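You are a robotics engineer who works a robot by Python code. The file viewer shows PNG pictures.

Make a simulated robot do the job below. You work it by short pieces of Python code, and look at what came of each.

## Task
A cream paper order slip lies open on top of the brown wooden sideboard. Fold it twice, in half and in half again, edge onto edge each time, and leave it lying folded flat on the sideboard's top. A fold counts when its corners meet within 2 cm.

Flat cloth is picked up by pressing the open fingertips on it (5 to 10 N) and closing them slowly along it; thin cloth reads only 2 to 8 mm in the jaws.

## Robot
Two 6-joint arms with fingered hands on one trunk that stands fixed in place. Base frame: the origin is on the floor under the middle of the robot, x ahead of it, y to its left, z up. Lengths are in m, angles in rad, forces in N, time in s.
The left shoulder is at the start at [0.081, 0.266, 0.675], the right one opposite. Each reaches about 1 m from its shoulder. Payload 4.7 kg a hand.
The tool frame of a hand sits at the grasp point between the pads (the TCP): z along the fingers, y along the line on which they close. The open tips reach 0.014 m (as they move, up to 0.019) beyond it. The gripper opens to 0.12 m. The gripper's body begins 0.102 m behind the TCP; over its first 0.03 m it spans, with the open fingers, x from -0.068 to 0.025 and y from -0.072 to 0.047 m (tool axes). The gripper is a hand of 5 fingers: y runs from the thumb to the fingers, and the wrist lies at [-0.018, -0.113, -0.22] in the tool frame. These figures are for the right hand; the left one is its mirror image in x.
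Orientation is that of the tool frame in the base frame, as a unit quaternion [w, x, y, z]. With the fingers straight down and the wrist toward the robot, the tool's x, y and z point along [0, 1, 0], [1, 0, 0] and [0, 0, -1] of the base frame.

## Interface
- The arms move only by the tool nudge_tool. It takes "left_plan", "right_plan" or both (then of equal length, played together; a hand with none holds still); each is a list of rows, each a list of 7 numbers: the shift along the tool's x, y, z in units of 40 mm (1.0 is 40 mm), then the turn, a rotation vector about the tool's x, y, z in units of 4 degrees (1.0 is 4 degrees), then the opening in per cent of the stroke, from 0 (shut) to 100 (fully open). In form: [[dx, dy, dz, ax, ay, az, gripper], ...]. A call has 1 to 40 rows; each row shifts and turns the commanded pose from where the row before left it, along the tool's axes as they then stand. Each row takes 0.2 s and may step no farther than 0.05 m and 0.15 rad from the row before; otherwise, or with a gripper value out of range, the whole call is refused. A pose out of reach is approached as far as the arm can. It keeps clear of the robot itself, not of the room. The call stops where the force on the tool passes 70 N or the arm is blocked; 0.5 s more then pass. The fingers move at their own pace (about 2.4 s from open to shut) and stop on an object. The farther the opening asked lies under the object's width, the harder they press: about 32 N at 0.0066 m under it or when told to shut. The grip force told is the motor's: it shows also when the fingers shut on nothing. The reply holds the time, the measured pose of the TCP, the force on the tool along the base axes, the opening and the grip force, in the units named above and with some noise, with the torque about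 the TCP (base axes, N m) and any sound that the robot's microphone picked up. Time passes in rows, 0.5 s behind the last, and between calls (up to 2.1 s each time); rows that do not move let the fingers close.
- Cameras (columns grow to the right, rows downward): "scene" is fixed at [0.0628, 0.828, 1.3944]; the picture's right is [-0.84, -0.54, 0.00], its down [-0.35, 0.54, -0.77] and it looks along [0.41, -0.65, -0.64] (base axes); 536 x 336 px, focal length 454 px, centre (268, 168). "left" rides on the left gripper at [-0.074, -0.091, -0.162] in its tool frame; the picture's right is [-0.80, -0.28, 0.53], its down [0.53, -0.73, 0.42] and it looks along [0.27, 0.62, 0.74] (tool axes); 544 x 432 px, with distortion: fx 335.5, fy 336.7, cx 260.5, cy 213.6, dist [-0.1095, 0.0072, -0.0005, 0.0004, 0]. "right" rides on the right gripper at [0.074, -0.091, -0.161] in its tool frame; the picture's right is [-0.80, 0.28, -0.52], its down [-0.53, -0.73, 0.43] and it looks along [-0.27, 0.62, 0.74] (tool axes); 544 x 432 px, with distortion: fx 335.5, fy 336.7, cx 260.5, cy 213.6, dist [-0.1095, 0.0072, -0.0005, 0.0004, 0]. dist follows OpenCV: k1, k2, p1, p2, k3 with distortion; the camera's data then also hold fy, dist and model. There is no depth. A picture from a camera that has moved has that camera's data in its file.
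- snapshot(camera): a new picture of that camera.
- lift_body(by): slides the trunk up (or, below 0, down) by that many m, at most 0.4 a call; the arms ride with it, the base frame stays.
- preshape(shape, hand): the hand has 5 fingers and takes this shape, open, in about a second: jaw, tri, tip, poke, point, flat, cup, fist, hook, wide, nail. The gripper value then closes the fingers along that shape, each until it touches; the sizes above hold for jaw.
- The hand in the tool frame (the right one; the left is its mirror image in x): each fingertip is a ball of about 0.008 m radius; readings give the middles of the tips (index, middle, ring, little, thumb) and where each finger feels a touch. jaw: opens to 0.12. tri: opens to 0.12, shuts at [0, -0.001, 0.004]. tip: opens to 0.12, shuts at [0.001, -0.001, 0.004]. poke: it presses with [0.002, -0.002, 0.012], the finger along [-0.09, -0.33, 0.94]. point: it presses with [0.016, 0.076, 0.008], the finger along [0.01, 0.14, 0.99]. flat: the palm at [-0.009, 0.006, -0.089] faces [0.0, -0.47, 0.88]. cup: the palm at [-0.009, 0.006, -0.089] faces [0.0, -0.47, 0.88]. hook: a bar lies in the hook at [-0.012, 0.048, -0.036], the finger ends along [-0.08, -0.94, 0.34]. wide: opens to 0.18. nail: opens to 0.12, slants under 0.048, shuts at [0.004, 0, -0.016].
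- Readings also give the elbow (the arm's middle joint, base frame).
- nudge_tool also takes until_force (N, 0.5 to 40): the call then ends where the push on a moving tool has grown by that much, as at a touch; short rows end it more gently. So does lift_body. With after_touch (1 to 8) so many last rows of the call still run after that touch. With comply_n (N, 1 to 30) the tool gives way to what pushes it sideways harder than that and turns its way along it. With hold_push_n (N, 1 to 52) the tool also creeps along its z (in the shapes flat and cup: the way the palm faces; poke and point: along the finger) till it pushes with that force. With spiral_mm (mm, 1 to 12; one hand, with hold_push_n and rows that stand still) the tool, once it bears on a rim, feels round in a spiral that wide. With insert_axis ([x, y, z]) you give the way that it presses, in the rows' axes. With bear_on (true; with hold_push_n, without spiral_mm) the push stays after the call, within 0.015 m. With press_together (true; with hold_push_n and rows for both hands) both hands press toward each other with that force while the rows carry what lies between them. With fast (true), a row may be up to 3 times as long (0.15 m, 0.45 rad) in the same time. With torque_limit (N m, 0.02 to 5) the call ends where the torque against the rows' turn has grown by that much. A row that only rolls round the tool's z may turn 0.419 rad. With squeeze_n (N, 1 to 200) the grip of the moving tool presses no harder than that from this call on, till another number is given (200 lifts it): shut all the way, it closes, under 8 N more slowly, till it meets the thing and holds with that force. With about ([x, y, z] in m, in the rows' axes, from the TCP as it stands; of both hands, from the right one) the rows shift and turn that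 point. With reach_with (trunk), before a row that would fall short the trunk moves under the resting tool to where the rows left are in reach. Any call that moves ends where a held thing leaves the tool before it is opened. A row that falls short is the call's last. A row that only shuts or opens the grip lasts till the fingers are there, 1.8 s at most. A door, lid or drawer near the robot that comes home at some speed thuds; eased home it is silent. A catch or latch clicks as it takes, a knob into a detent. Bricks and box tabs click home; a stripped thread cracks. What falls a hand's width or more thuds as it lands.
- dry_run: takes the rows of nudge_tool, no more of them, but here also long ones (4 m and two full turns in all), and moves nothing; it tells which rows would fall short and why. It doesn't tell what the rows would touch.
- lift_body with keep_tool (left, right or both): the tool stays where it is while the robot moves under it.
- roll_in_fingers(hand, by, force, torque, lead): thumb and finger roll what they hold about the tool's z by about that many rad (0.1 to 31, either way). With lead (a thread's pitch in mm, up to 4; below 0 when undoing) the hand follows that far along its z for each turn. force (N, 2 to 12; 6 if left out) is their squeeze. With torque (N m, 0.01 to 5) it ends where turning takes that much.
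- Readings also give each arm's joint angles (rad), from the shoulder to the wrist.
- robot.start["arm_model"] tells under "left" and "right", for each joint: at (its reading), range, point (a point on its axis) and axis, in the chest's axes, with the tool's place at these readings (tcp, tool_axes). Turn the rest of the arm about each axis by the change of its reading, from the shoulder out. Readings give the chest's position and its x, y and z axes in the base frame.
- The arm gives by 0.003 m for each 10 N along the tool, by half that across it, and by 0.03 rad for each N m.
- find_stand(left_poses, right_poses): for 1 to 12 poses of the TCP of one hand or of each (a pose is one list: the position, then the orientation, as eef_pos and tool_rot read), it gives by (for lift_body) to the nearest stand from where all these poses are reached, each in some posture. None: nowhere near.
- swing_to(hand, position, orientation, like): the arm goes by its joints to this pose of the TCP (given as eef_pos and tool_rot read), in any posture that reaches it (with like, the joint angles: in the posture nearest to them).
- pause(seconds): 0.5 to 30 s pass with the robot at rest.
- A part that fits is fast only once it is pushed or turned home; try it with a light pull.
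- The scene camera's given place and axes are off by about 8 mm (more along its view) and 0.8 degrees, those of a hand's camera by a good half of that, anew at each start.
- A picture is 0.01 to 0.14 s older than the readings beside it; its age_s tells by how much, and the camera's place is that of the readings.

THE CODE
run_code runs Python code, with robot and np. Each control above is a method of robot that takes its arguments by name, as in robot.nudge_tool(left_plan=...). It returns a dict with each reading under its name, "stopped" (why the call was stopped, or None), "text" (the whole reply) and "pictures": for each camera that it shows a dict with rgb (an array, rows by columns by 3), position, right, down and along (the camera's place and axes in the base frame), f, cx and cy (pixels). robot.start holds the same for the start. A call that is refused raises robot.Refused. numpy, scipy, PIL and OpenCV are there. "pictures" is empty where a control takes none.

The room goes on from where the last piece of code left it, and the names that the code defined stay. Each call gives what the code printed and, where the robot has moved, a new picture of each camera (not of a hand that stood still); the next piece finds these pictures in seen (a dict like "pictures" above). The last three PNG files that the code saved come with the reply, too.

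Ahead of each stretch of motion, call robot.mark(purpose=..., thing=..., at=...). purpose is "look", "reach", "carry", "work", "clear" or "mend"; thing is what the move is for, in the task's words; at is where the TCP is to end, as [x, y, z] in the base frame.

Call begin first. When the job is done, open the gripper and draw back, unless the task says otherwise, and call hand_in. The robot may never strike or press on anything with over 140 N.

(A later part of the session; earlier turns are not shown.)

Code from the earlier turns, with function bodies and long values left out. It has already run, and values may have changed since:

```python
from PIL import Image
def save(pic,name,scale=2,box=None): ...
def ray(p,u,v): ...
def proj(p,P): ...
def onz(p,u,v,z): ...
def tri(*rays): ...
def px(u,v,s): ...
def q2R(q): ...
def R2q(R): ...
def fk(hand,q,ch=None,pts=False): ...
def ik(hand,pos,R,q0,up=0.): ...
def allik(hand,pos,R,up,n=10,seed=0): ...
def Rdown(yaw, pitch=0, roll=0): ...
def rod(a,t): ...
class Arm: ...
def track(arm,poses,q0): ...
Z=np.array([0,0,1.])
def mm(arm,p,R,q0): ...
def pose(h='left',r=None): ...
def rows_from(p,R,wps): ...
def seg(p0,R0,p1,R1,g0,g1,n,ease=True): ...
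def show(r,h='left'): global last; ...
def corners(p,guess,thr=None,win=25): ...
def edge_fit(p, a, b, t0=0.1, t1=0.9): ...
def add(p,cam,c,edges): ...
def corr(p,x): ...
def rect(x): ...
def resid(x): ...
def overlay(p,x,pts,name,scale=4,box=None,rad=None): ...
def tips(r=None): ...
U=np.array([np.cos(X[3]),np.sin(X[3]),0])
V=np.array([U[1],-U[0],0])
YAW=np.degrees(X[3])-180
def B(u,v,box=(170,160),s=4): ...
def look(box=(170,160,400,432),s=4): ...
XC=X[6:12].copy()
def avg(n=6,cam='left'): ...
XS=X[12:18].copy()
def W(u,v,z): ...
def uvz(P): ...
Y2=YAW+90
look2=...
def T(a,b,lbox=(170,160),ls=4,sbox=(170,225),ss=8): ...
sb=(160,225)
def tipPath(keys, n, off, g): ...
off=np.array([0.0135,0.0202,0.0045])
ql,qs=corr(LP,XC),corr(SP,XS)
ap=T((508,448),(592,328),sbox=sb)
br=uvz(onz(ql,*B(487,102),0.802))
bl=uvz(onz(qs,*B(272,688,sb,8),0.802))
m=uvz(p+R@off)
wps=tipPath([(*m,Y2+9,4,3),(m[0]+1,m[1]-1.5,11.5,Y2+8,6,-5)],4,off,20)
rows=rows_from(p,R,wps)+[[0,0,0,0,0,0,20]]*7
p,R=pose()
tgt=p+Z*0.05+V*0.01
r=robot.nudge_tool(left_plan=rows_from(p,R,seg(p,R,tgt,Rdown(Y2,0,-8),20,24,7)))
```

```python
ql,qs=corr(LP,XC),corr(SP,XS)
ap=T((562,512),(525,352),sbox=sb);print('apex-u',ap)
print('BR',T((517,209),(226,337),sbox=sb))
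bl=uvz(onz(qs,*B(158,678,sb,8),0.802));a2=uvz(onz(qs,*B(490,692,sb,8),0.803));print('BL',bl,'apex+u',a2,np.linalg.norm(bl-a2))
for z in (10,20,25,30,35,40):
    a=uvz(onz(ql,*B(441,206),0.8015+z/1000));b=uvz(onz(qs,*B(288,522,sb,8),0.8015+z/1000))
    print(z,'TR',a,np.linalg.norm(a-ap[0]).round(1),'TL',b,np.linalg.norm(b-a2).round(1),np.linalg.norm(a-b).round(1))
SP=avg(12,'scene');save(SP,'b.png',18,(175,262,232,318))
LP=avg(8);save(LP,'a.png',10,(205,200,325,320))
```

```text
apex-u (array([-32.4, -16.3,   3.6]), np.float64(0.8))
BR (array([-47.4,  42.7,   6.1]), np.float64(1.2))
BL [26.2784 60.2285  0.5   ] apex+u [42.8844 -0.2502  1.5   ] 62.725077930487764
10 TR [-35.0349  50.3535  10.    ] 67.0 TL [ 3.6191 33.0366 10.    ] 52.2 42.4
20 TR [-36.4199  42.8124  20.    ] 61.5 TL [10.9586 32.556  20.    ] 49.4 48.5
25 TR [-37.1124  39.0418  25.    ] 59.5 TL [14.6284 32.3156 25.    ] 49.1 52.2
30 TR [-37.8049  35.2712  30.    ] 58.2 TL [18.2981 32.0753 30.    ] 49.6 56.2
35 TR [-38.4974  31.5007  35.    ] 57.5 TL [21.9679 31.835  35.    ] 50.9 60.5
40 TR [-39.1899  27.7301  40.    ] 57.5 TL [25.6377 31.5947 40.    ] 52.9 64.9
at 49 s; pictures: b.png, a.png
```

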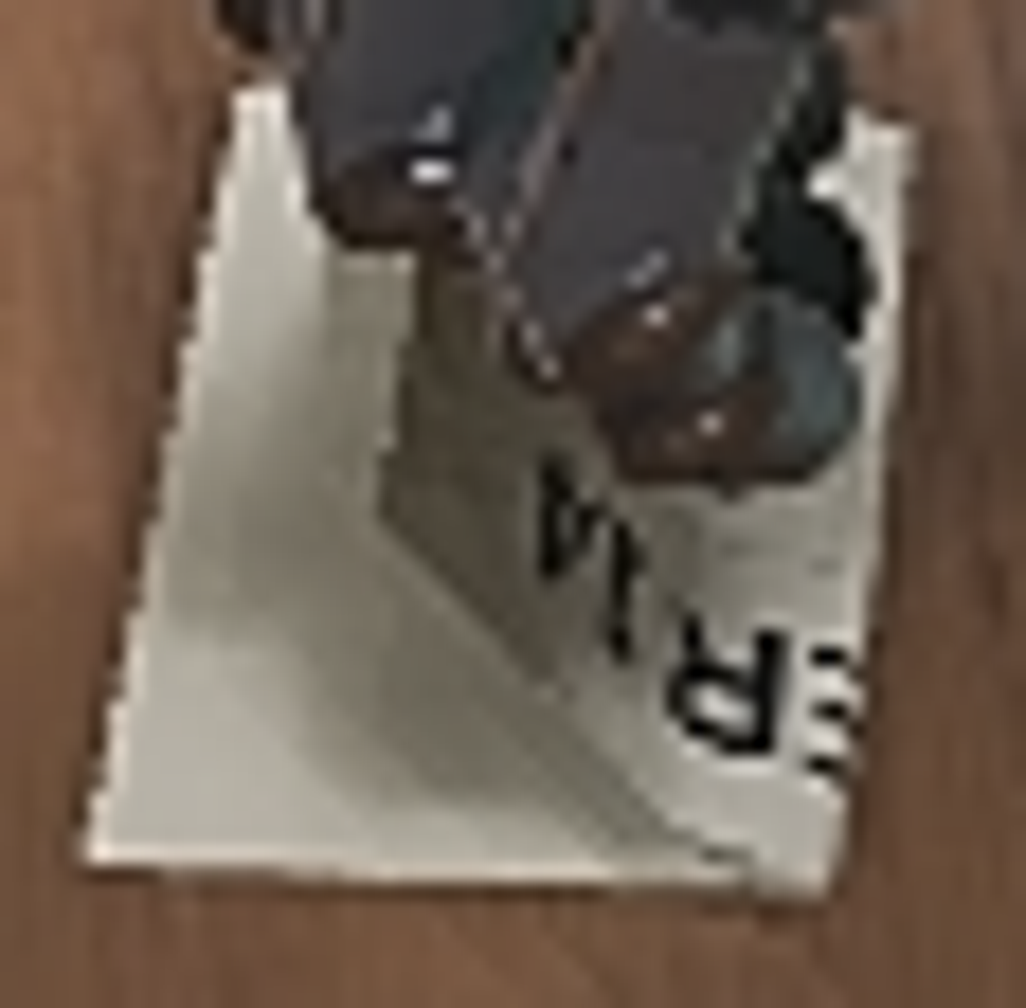

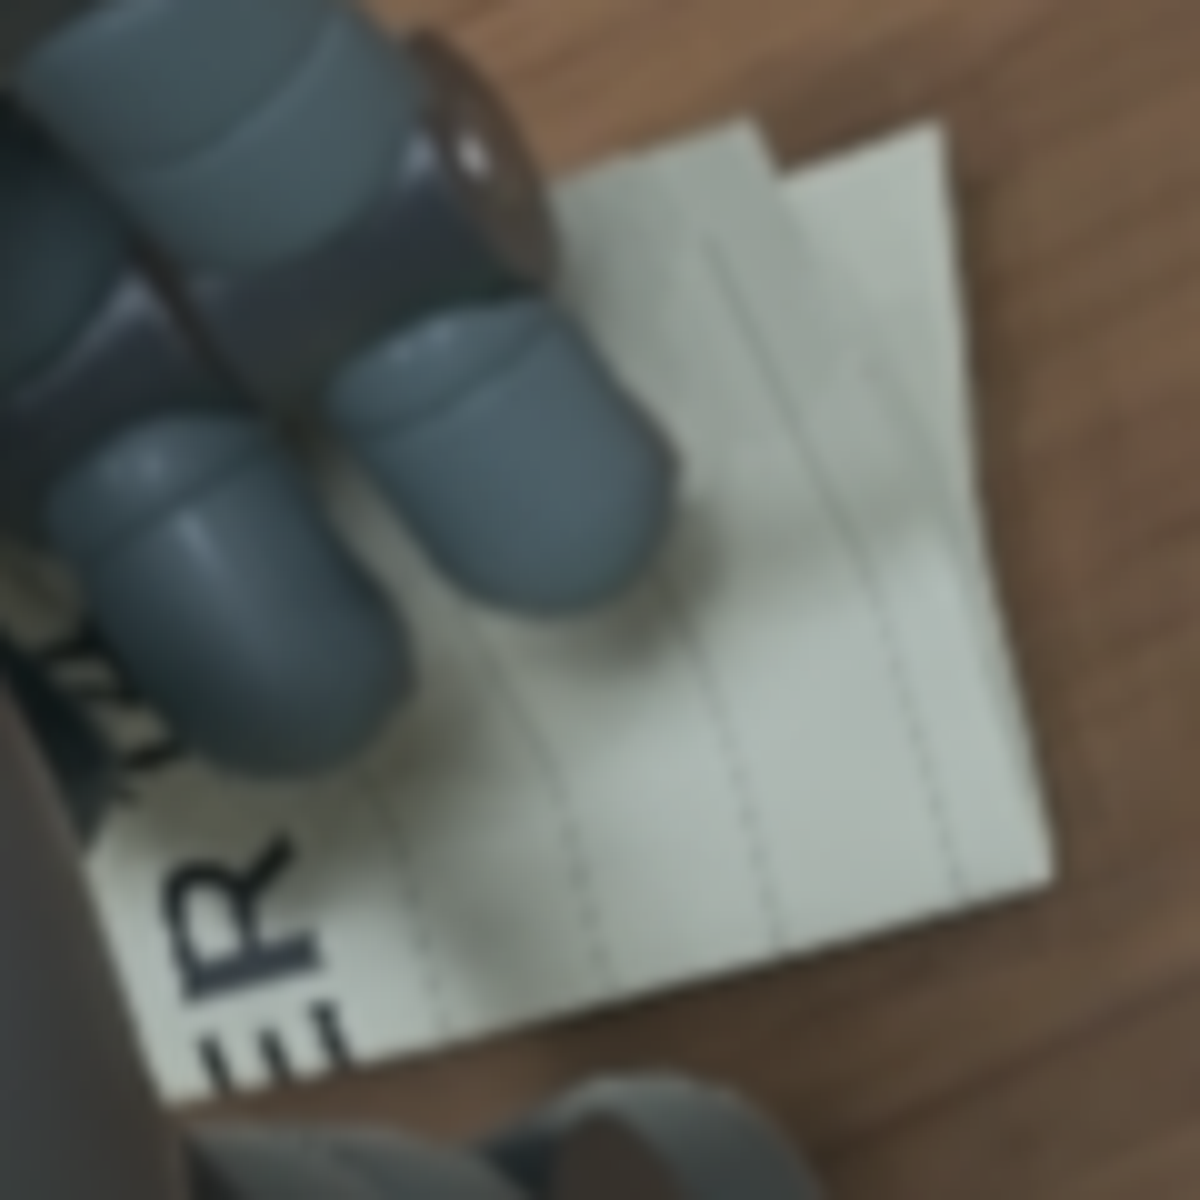

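```python
def uvray(q,uv):
    o,d=ray(q,*uv);return uvz(o),np.array([d@U,d@V,d[2]])
e=(bl-a2);e[2]=0;e/=np.linalg.norm(e);n=np.array([e[1],-e[0],0])
for pt in [(830,890),(760,862),(660,825),(600,750),(550,685),(380,517)]:
    o,d=uvray(qs,B(*pt,(175,262),18));P=o+d*((a2-o)@n)/(d@n);print(pt,P,'along',((P-a2)@e).round(1),'len',np.linalg.norm(P-a2).round(1))
im=SP['rgb'][262:318,175:232].astype(float).mean(2);im=np.clip((im-70)/(200-70),0,1)*255
Image.fromarray(im.astype(np.uint8)).resize((57*18,56*18),Image.LANCZOS).save('b.png')
im=LP['rgb'][200:320,205:325].astype(float).mean(2);im=np.clip((im-120)/(195-120),0,1)*255
Image.fromarray(im.astype(np.uint8)).resize((1200,1200),Image.LANCZOS).save('a.png')
```

```text
(830, 890) [42.8197 -0.0144  1.7147] along 0.2 len 0.3
(760, 862) [41.35    5.3381  5.2821] along 5.8 len 6.9
(660, 825) [39.2552 12.9674  9.909 ] along 13.7 len 16.1
(600, 750) [38.1916 16.841  20.2028] along 17.7 len 25.8
(550, 685) [37.3295 19.9808 28.9817] along 21.0 len 34.6
(380, 517) [34.2948 31.033  50.7551] along 32.4 len 59.0
at 49 s; pictures: b.png, a.png
```

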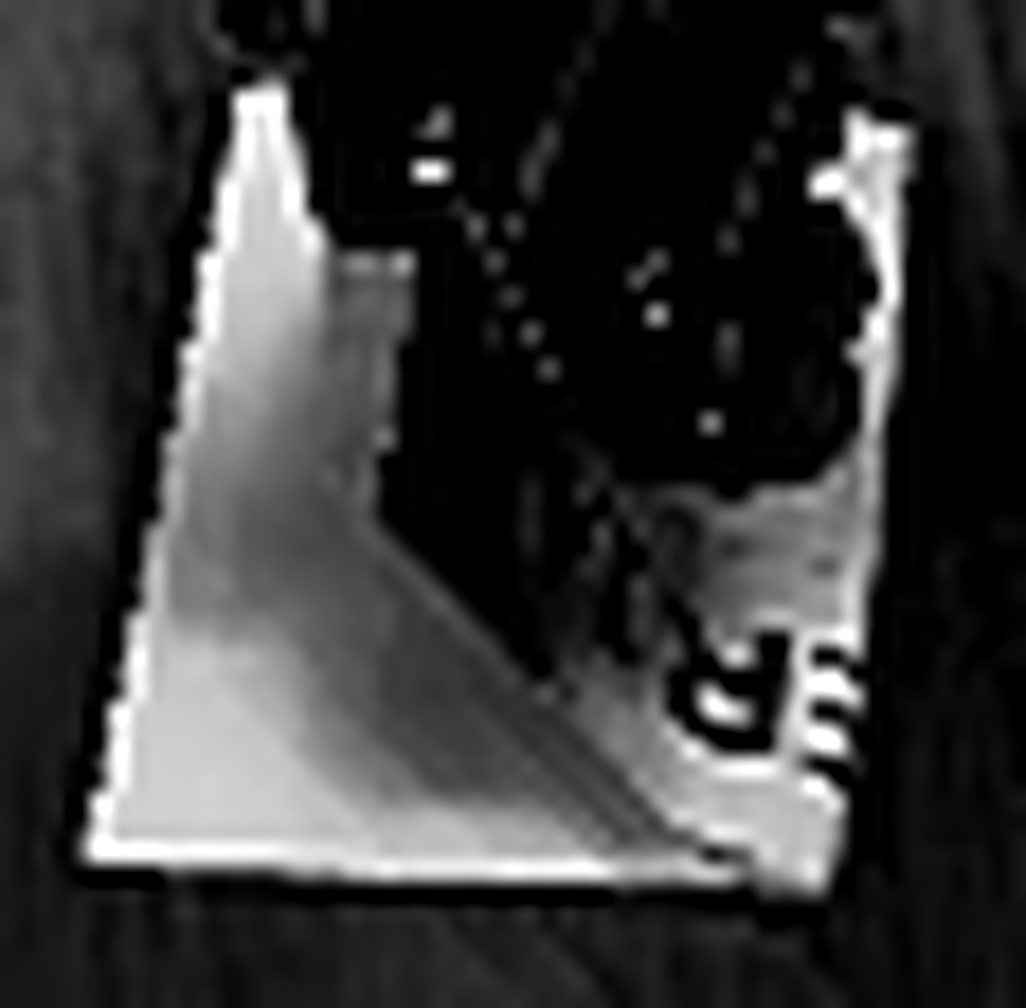

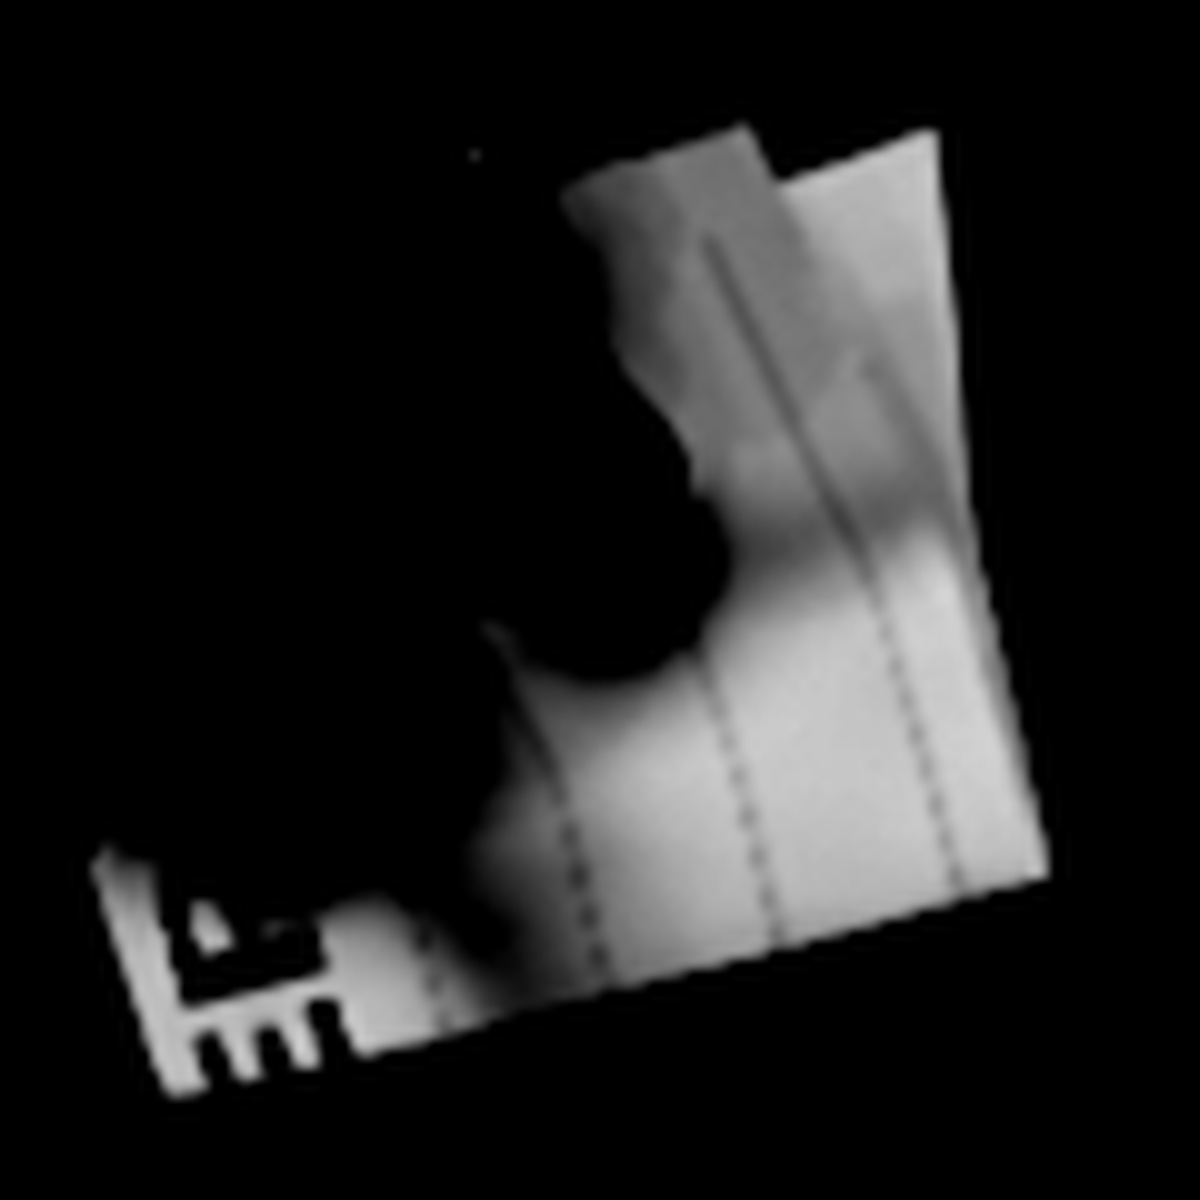

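```python
def foff(g): return np.array([0.0135,0.0085+0.00058*g,0.0043])
p,R=pose();m=uvz(p+R@foff(24))
cc=np.array([5,-8.3]);e2=np.array([-np.sin(np.radians(13)),np.cos(np.radians(13))]);t2=np.array([e2[1],-e2[0]])
def P2(t,e_): return cc+t*t2+e_*e2
keys=[(*m,Y2,0,-8,24),(*P2(3,17),43,Y2+7,0,-7,17),(*P2(5,24),29,Y2+12,0,-6,11),(*P2(6,28),14,Y2+13,0,-6,7)]
wps=tipPath(keys,9,foff,None)
rows=rows_from(p,R,wps);print(robot.dry_run(left_plan=rows)['text'][:50])
robot.mark(purpose='work',thing='order slip, smooth the first fold',at=(wps[-1][0]-Z*0.006).tolist())
r=robot.nudge_tool(left_plan=rows);show(r);print([uvz(t) for t in tips()])
r=robot.nudge_tool(left_plan=[[0,0,0.05,0,0,0,7]]*2+[[0,0,0,0,0,0,7]]*13,hold_push_n=22,bear_on=True);show(r)
print([uvz(t) for t in tips()])
look2(sbox=sb+(290,336))
```

```text
every row is in reach
left fingertips at the last 
t 51.7 stopped None
   left_eef_pos: [0.3809, 0.5212, 0.8214]
   left_tool_rot: [0.051, 0.281, 0.958, -0.017]
   left_ft_force: [1.4, 0.4, -0.1]
   left_ft_torque: [0.02, 0.0, 0.02]
   left_finger_gap: 0.0116
   left_grasp_force: 5.6
   left_shape: jaw
   left_fingertips: [[-0.0074, 0.0104, 0.0044], [0.013, 0.0118, 0.0042], [0.0324, 0.0112, -0.0002], [0.0506, 0.0128, -0.0139], [-0.0007, -0.0135, 0.0026]]
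   left_joint angles: [-0.328, 0.609, 0.0, 2.169, 0.026, -1.442, 1.262]
   left_elbow: [-0.0399, 0.5078, 1.0085]
   left joints allow a turn about the tool's z of: [3.316, -0.698]
   trunk travel left (down, up): [-0.823, 0.117]
   chest position: [0.0034, 0.003, 1.3473]
[array([-16.1351,  23.2762,  16.2789]), array([ 3.9727, 20.1376, 14.2831]), array([23.1114, 15.1855, 16.5781]), array([42.5552, 12.4576, 28.2396]), array([-14.7425,  -1.5441,  17.443 ])]
t 54.8 stopped None
   left_eef_pos: [0.383, 0.5212, 0.8133]
   left_tool_rot: [0.049, 0.28, 0.959, -0.012]
   left_ft_force: [-1.3, 2.6, 21.1]
   left_mean force: [-2.23, 2.3, 21.28]
   left_still pressing with: 22
   left_ft_torque: [0.2, 0.19, -0.03]
   left_finger_gap: 0.0096
   left_grasp_force: 6.4
   left_shape: jaw
   left_fingertips: [[-0.0073, 0.0079, 0.0029], [0.0122, 0.0108, 0.0022], [0.0326, 0.0058, 0.0002], [0.0493, 0.0111, -0.0153], [-0.0021, -0.0075, 0.001]]
   left_touch: [-, [0.0181, 0.0071, 0.0107], [0.0368, 0.0036, 0.0091], -, -]
   left_joint angles: [-0.321, 0.581, 0.0, 2.14, -0.003, -1.424, 1.244]
   left_elbow: [-0.0378, 0.4999, 1.0033]
   left joints allow a turn about the tool's z of: [3.316, -0.698]
   trunk travel left (down, up): [-0.823, 0.117]
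   chest position: [0.0017, -0.0001, 1.3463]
[array([-17.8602,  22.3146,   9.6843]), array([ 1.7669, 20.7788,  8.4311]), array([20.6209, 11.3091,  8.3458]), array([39.5081, 12.3383, 22.1097]), array([-16.0875,   6.0979,  10.9833])]
at 55 s; pictures: scene, left, a.png, b.png
```

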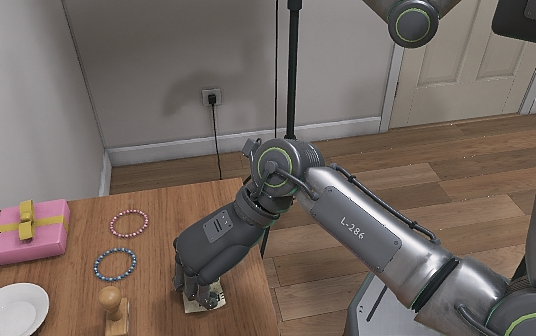

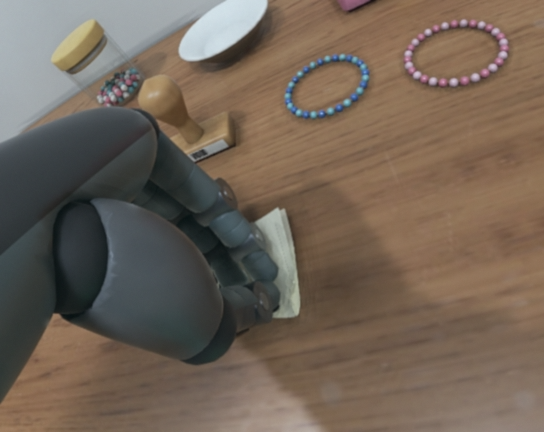

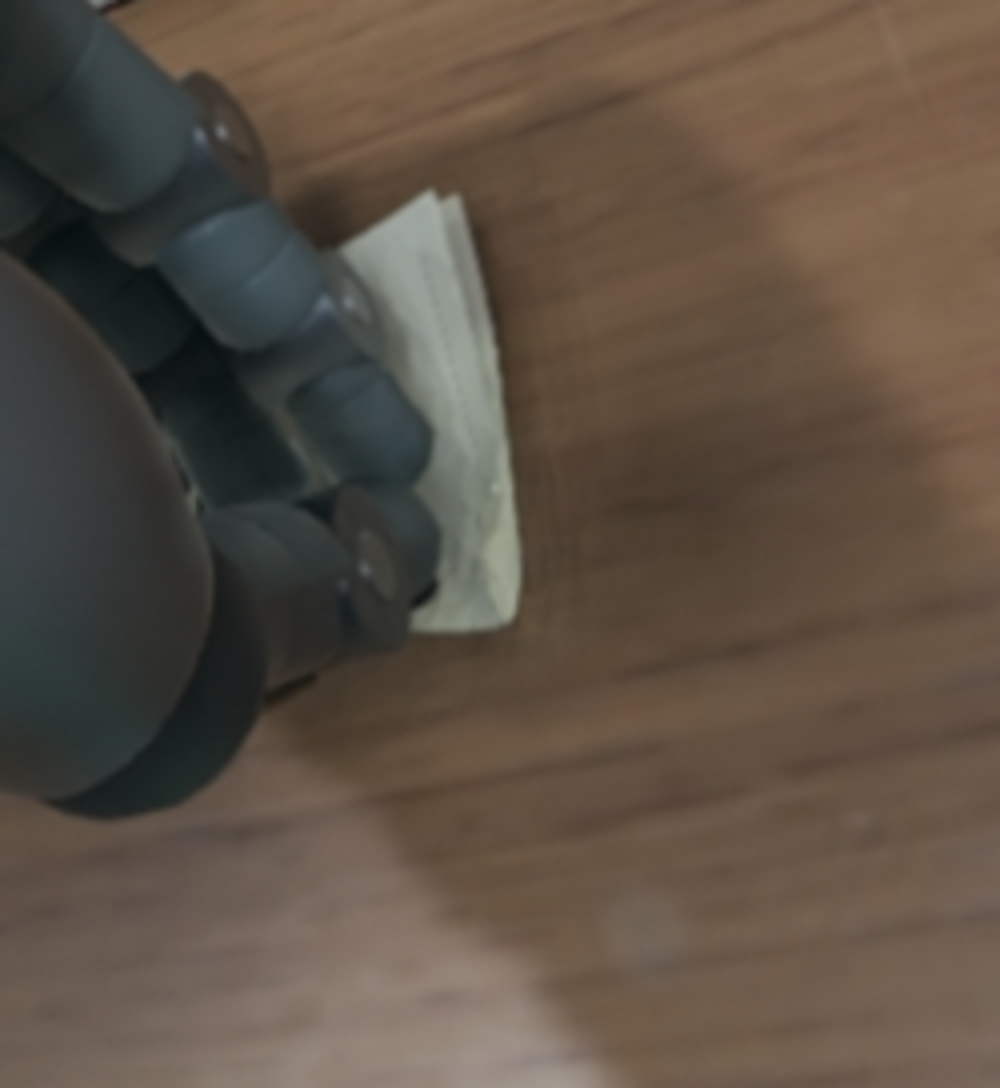

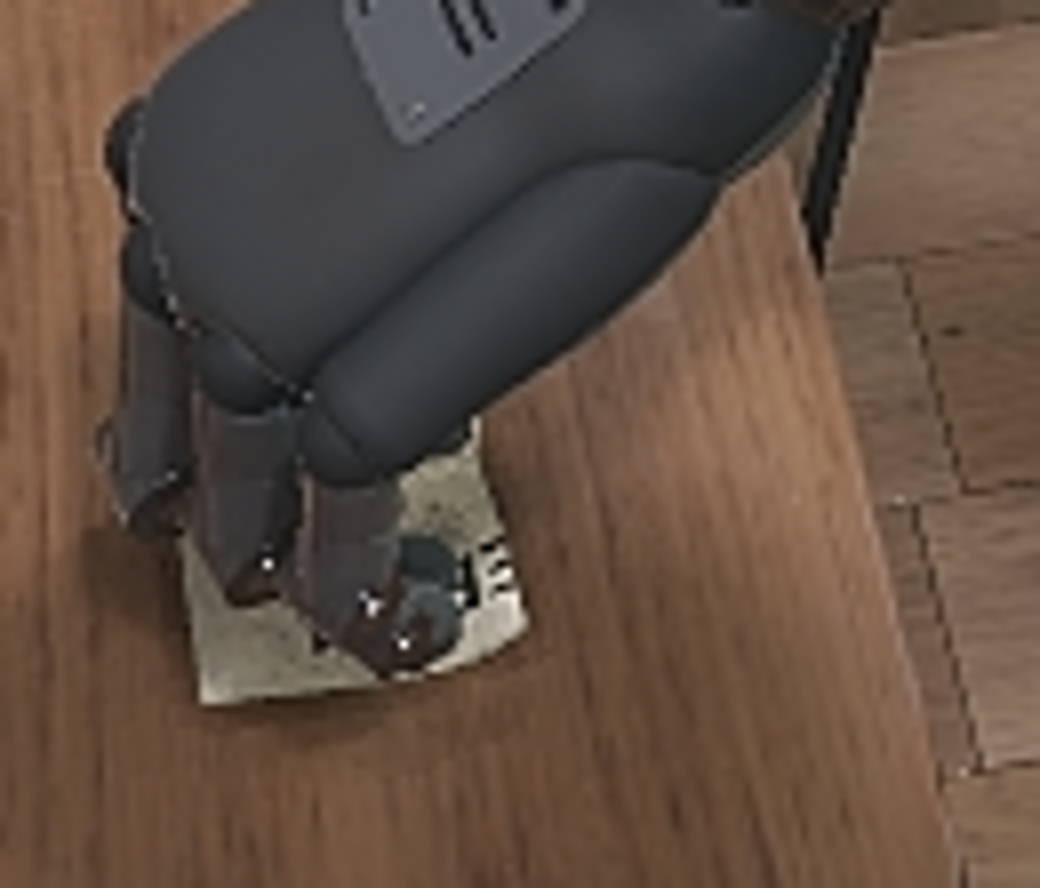

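```python
p,R=pose();m=uvz(p)
keys=[(*m,Y2+13,0,-6,7),(m[0],m[1],28,Y2+13,0,-6,7),(m[0],m[1],52,Y2+5,0,-6,18),(m[0]-2,m[1]-2,70,Y2-20,0,-4,28),(m[0]-4,m[1]-4,76,Y2-45,0,-2,33)]
wps=tipPath(keys,14,np.zeros(3),None);rows=rows_from(p,R,wps);print(robot.dry_run(left_plan=rows)['text'][:50])
robot.mark(purpose='reach',thing='order slip, second fold',at=wps[-1][0].tolist())
r=robot.nudge_tool(left_plan=rows);show(r);print([uvz(t) for t in tips()])
look2(sbox=sb+(290,336))
```

```text
every row is in reach
left fingertips at the last 
t 58.2 stopped None
   left_eef_pos: [0.382, 0.5164, 0.8681]
   left_tool_rot: [0.017, 0.709, 0.705, -0.016]
   left_ft_force: [-0.5, 0.0, -0.2]
   left_ft_torque: [0.0, -0.05, -0.04]
   left_finger_gap: 0.0388
   left_grasp_force: 0.1
   left_shape: jaw
   left_fingertips: [[-0.0072, 0.028, 0.0045], [0.0127, 0.0272, 0.0049], [0.033, 0.0279, -0.0006], [0.0504, 0.0307, -0.0144], [-0.0003, -0.0289, 0.0033]]
   left_joint angles: [-0.442, 1.026, 0.0, 2.133, 0.698, -0.846, 0.452]
   left_elbow: [-0.0474, 0.625, 1.144]
   left joints allow a turn about the tool's z of: [2.094, -1.396]
   trunk travel left (down, up): [-0.823, 0.117]
   chest position: [0.0034, 0.0041, 1.3466]
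[array([-39.9866,  23.4821,  62.484 ]), array([-25.3375,  36.9152,  61.155 ]), array([-11.2606,  51.8813,  65.7031]), array([-0.435 , 66.5588, 78.6808]), array([  5.0515, -11.9806,  63.2729])]
at 58 s; pictures: scene, left, a.png, b.png
```

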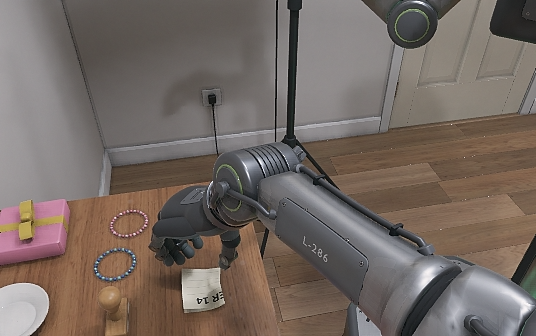

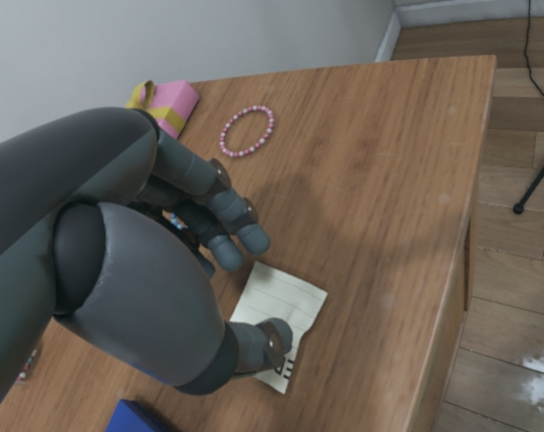

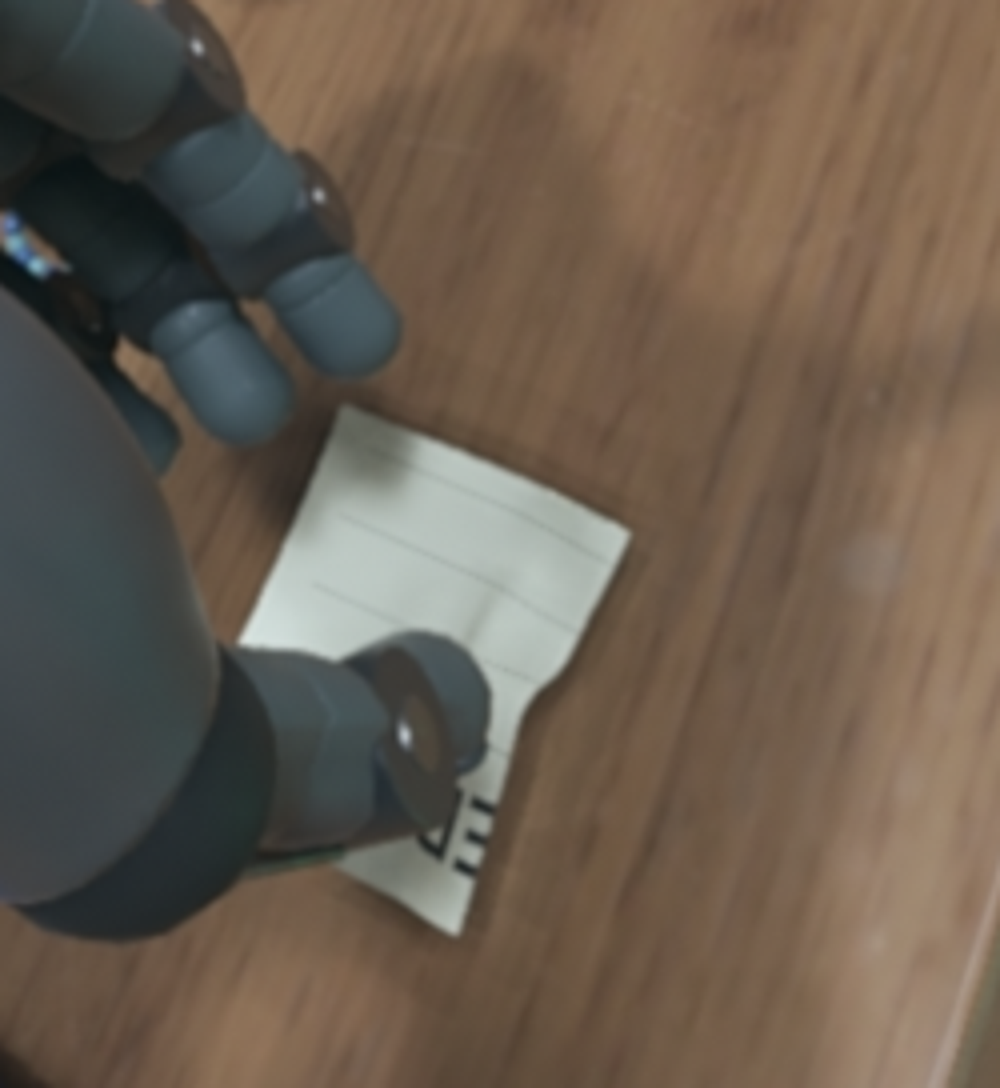

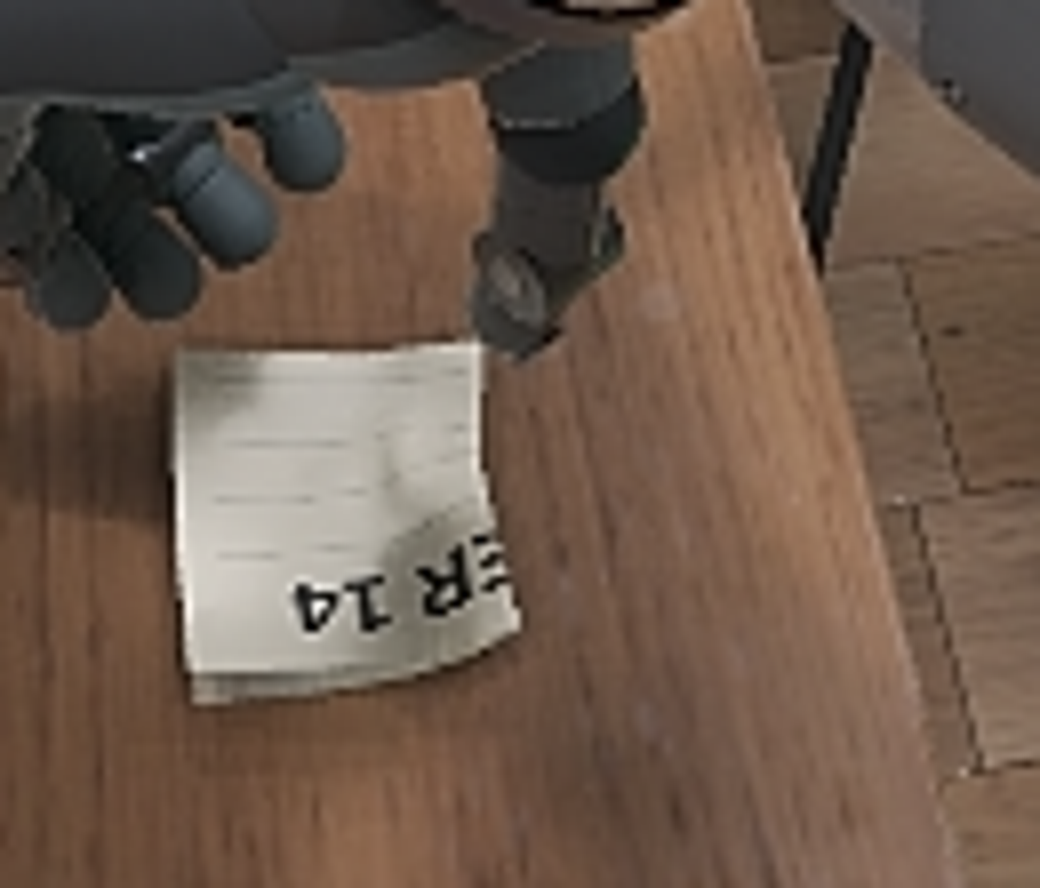

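```python
SP=avg(10,'scene');LP=avg(8)
save(SP,'b.png',18,(175,262,232,318));save(LP,'a.png',7,(215,250,345,405))
for k,a,b in (('TR',(344,402),(178,350)),('apex-u',(633,533),(482,342)),('apex+u',(460,940),(522,630))): print(k,T(a,b,sbox=sb))
ql,qs=corr(LP,XC),corr(SP,XS)
print('BL',uvz(onz(qs,*B(195,705,sb,8),0.803)),[uvz(onz(qs,*B(190,672,sb,8),z)) for z in (0.805,0.81,0.815)])
```

```text
TR (array([-38.6,  51. ,  14.4]), np.float64(0.2))
apex-u (array([-33.9,  -9.1,   6. ]), np.float64(0.6))
apex+u (array([37. , -7.9, 10.2]), np.float64(0.3))
BL [34.1696 53.7273  1.5   ] [array([28.2914, 54.0283,  3.5   ]), array([31.7133, 53.6139,  8.5   ]), array([35.1351, 53.1995, 13.5   ])]
at 58 s; pictures: b.png, a.png
```

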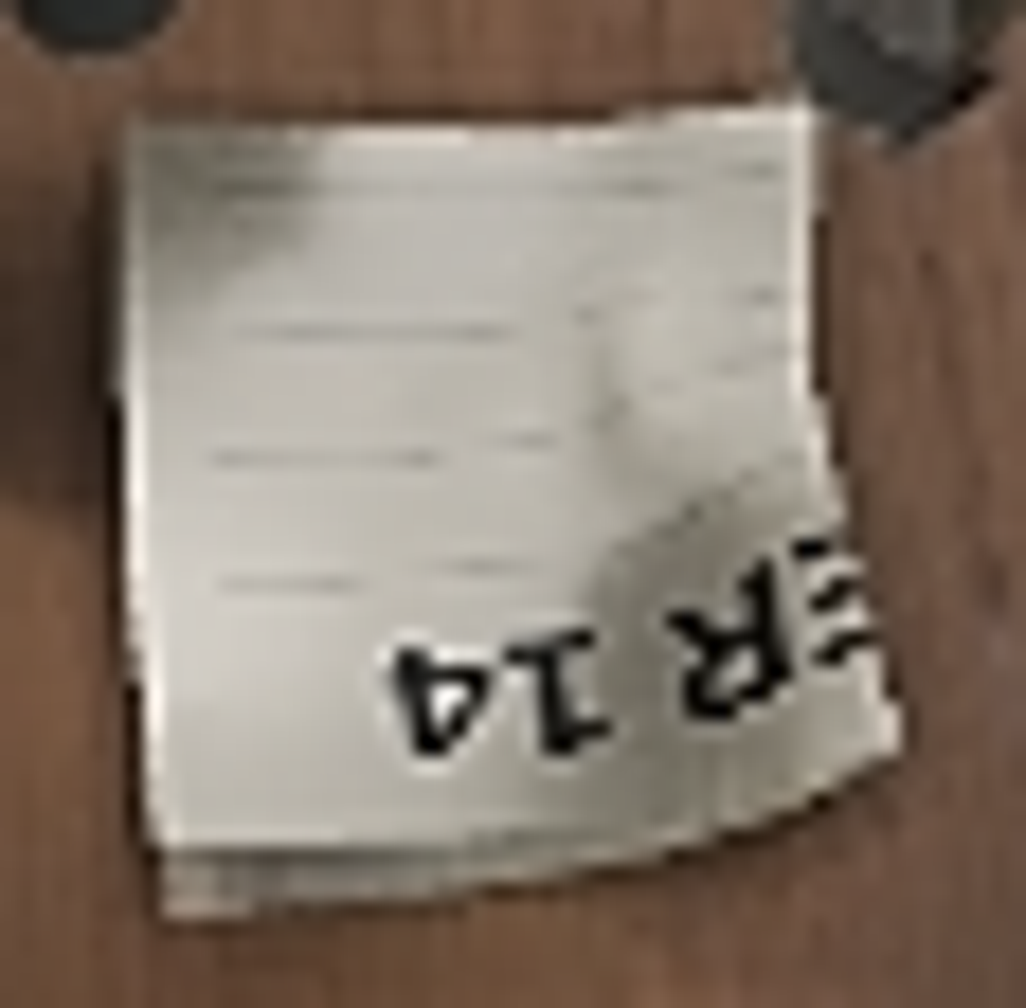

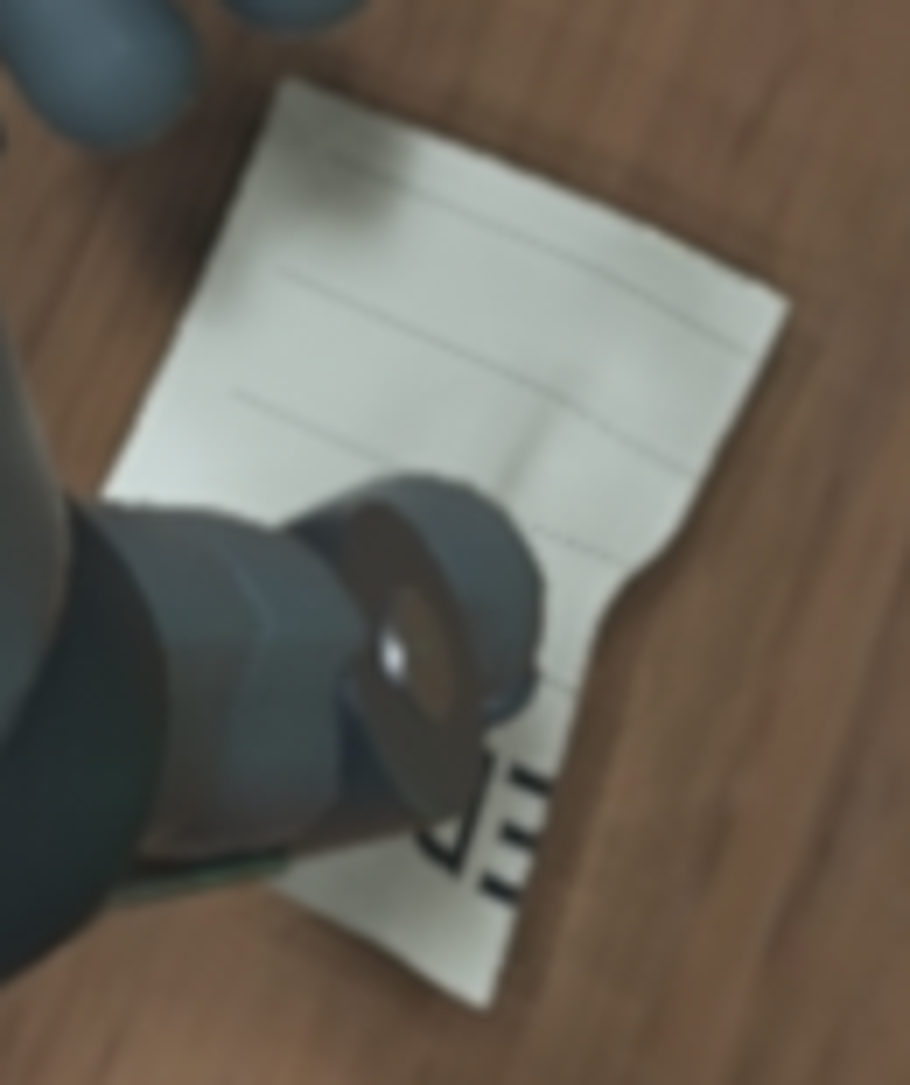

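```python
p,R=pose();m=uvz(p);Y3=YAW+2.5
keys=[(*m,Y2-45,0,-2,33),(-8,15,58,Y3+18,0,-1,33),(-2,14,38,Y3+3,0,0,33),(-1,14,22,Y3,0,0,33)]
wps=tipPath(keys,10,np.zeros(3),None);rows=rows_from(p,R,wps)
robot.mark(purpose='reach',thing='order slip, second fold',at=W(-1,14,13).tolist())
r=robot.nudge_tool(left_plan=rows);show(r);print([uvz(t) for t in tips()])
look2(sbox=sb+(290,336))
```

```text
Traceback (most recent call last):
  File "code41", line 5, in <module>
    r=robot.nudge_tool(left_plan=rows);show(r);print([uvz(t) for t in tips()])
Refused: row 1 steps farther than a row can; nothing moved
at 58 s; pictures: scene
```

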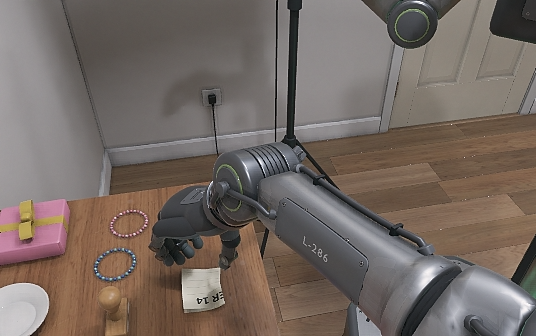

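```python
keys=[(*m,Y2-45,0,-2,33),(-10,13,58,Y3+26,0,-1,33),(-3,14,42,Y3+8,0,0,33),(-1,14,22,Y3,0,0,33)]
wps=tipPath(keys,10,np.zeros(3),None);rows=rows_from(p,R,wps)
r=robot.nudge_tool(left_plan=rows);show(r);print([uvz(t) for t in tips()])
look2(sbox=sb+(290,336))
```

```text
t 60.5 stopped None
   left_eef_pos: [0.3763, 0.528, 0.8236]
   left_tool_rot: [0.0, 0.917, 0.399, -0.001]
   left_ft_force: [0.4, -0.2, 0.6]
   left_ft_torque: [-0.02, -0.01, -0.05]
   left_finger_gap: 0.0388
   left_grasp_force: 0.1
   left_shape: jaw
   left_fingertips: [[-0.0072, 0.028, 0.0045], [0.0127, 0.0272, 0.0049], [0.033, 0.0279, -0.0006], [0.0504, 0.0307, -0.0144], [-0.0003, -0.0289, 0.0033]]
   left_joint angles: [-0.339, 1.004, 0.0, 1.815, 1.445, -0.895, -0.852]
   left_elbow: [-0.0159, 0.6195, 1.1266]
   left joints allow a turn about the tool's z of: [1.396, -2.269]
   trunk travel left (down, up): [-0.823, 0.117]
   chest position: [0.0036, 0.0043, 1.3466]
[array([-31.013 ,   6.934 ,  17.5909]), array([-29.335 ,  26.7786,  17.155 ]), array([-29.1421,  47.0999,  22.6172]), array([-31.1812,  64.6323,  36.383 ]), array([26.1352, 11.3178, 18.8236])]
at 61 s; pictures: scene, left, a.png, b.png
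```

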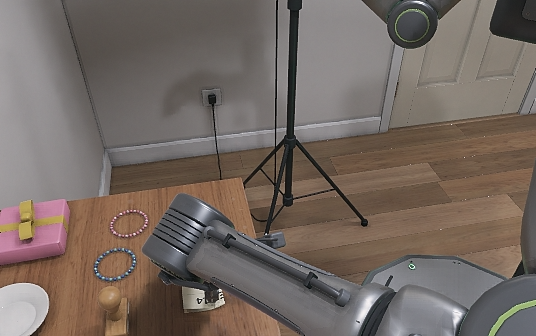

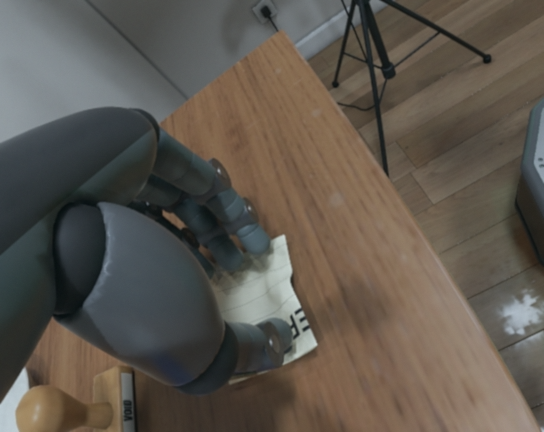

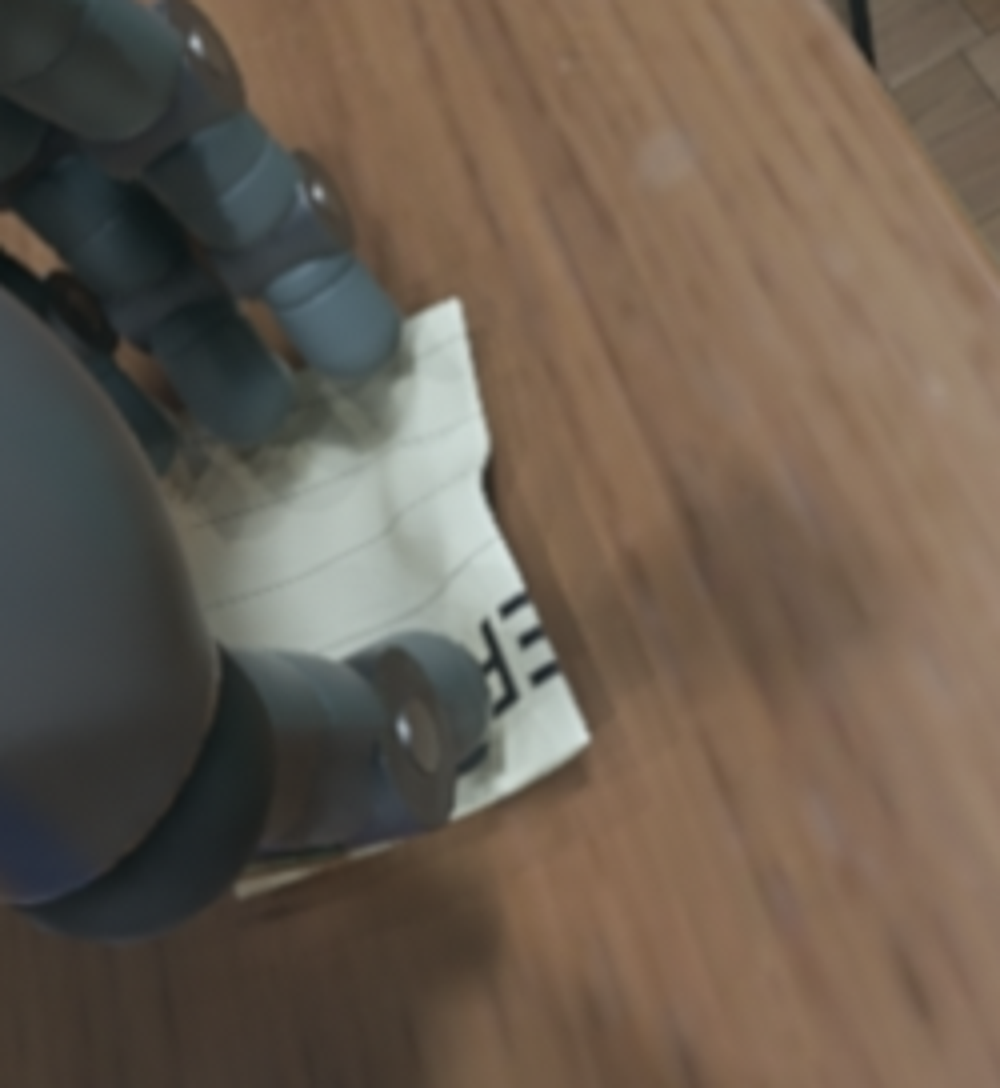

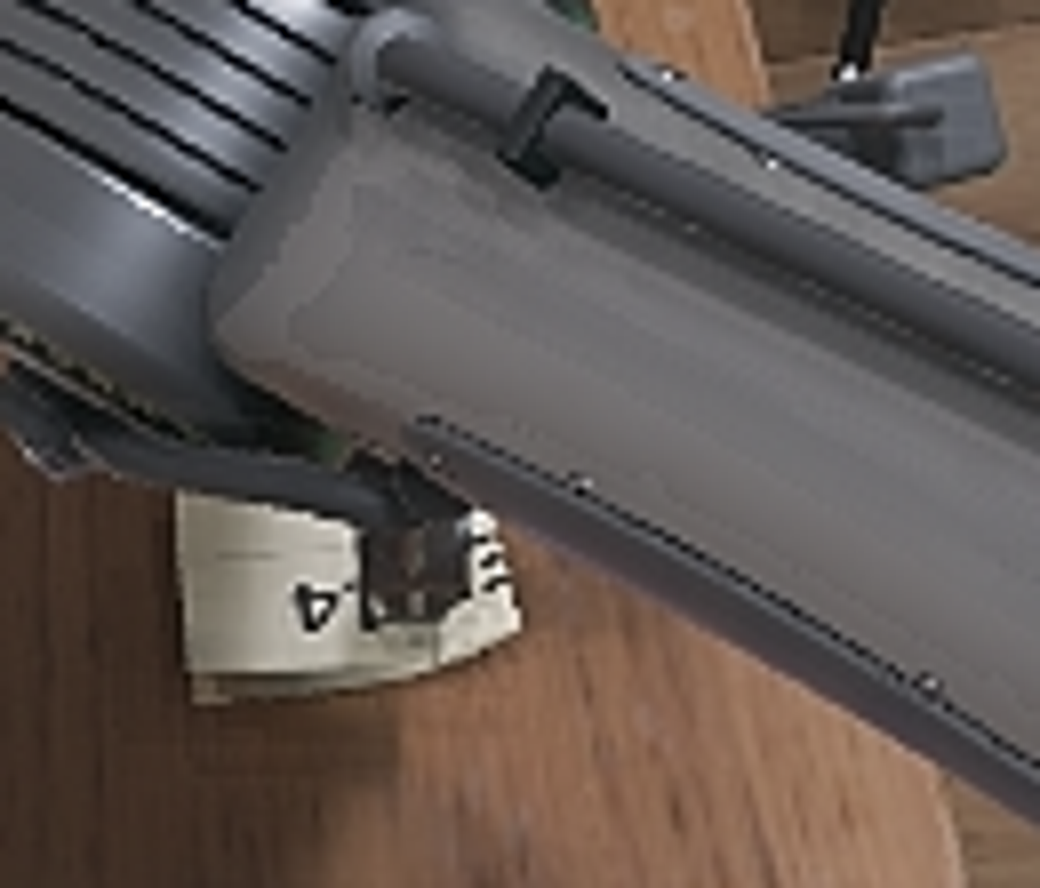

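```python
ql=corr(LP,XC)
print('apex+u',T((590,742),(522,630),sbox=sb),'BL',T((238,897),(195,705),sbox=sb))
S_prev=uvray(corr(SP,XS),B(482,342,sb,8))
P,e_=tri(ray(ql,*B(458,297)),ray(corr(SP,XS),*B(482,342,sb,8)));print('apex-u',uvz(P),e_)
for z in (2,6,10): print(z,uvz(onz(ql,*B(490,445),0.8015+z/1000)),uvz(onz(ql,*B(481,482),0.8015+z/1000)))
print('idx',uvz(onz(ql,*B(350,328),0.8015+.0176)),'th',uvz(onz(ql,*B(420,700),0.8015+.0188)))
save(LP,'a.png',9,(210,220,330,380))
```

```text
apex+u (array([37.4, -7.9, 10.7]), np.float64(0.3)) BL (array([36.1, 53.3,  3.5]), np.float64(0.6))
apex-u [-35.7873  -8.8635   3.4092] [np.float64(0.0004520278941193839), np.float64(0.0004520278941195932)]
2 [-10.2122  -5.4847   2.    ] [-5.4937 -2.2454  2.    ]
6 [-8.1027 -6.8704  6.    ] [-3.4936 -3.7063  6.    ]
10 [-5.9931 -8.2561 10.    ] [-1.4936 -5.1672 10.    ]
idx [-30.5332   4.172   17.6   ] th [26.3742  9.0006 18.8   ]
at 61 s; pictures: a.png
```

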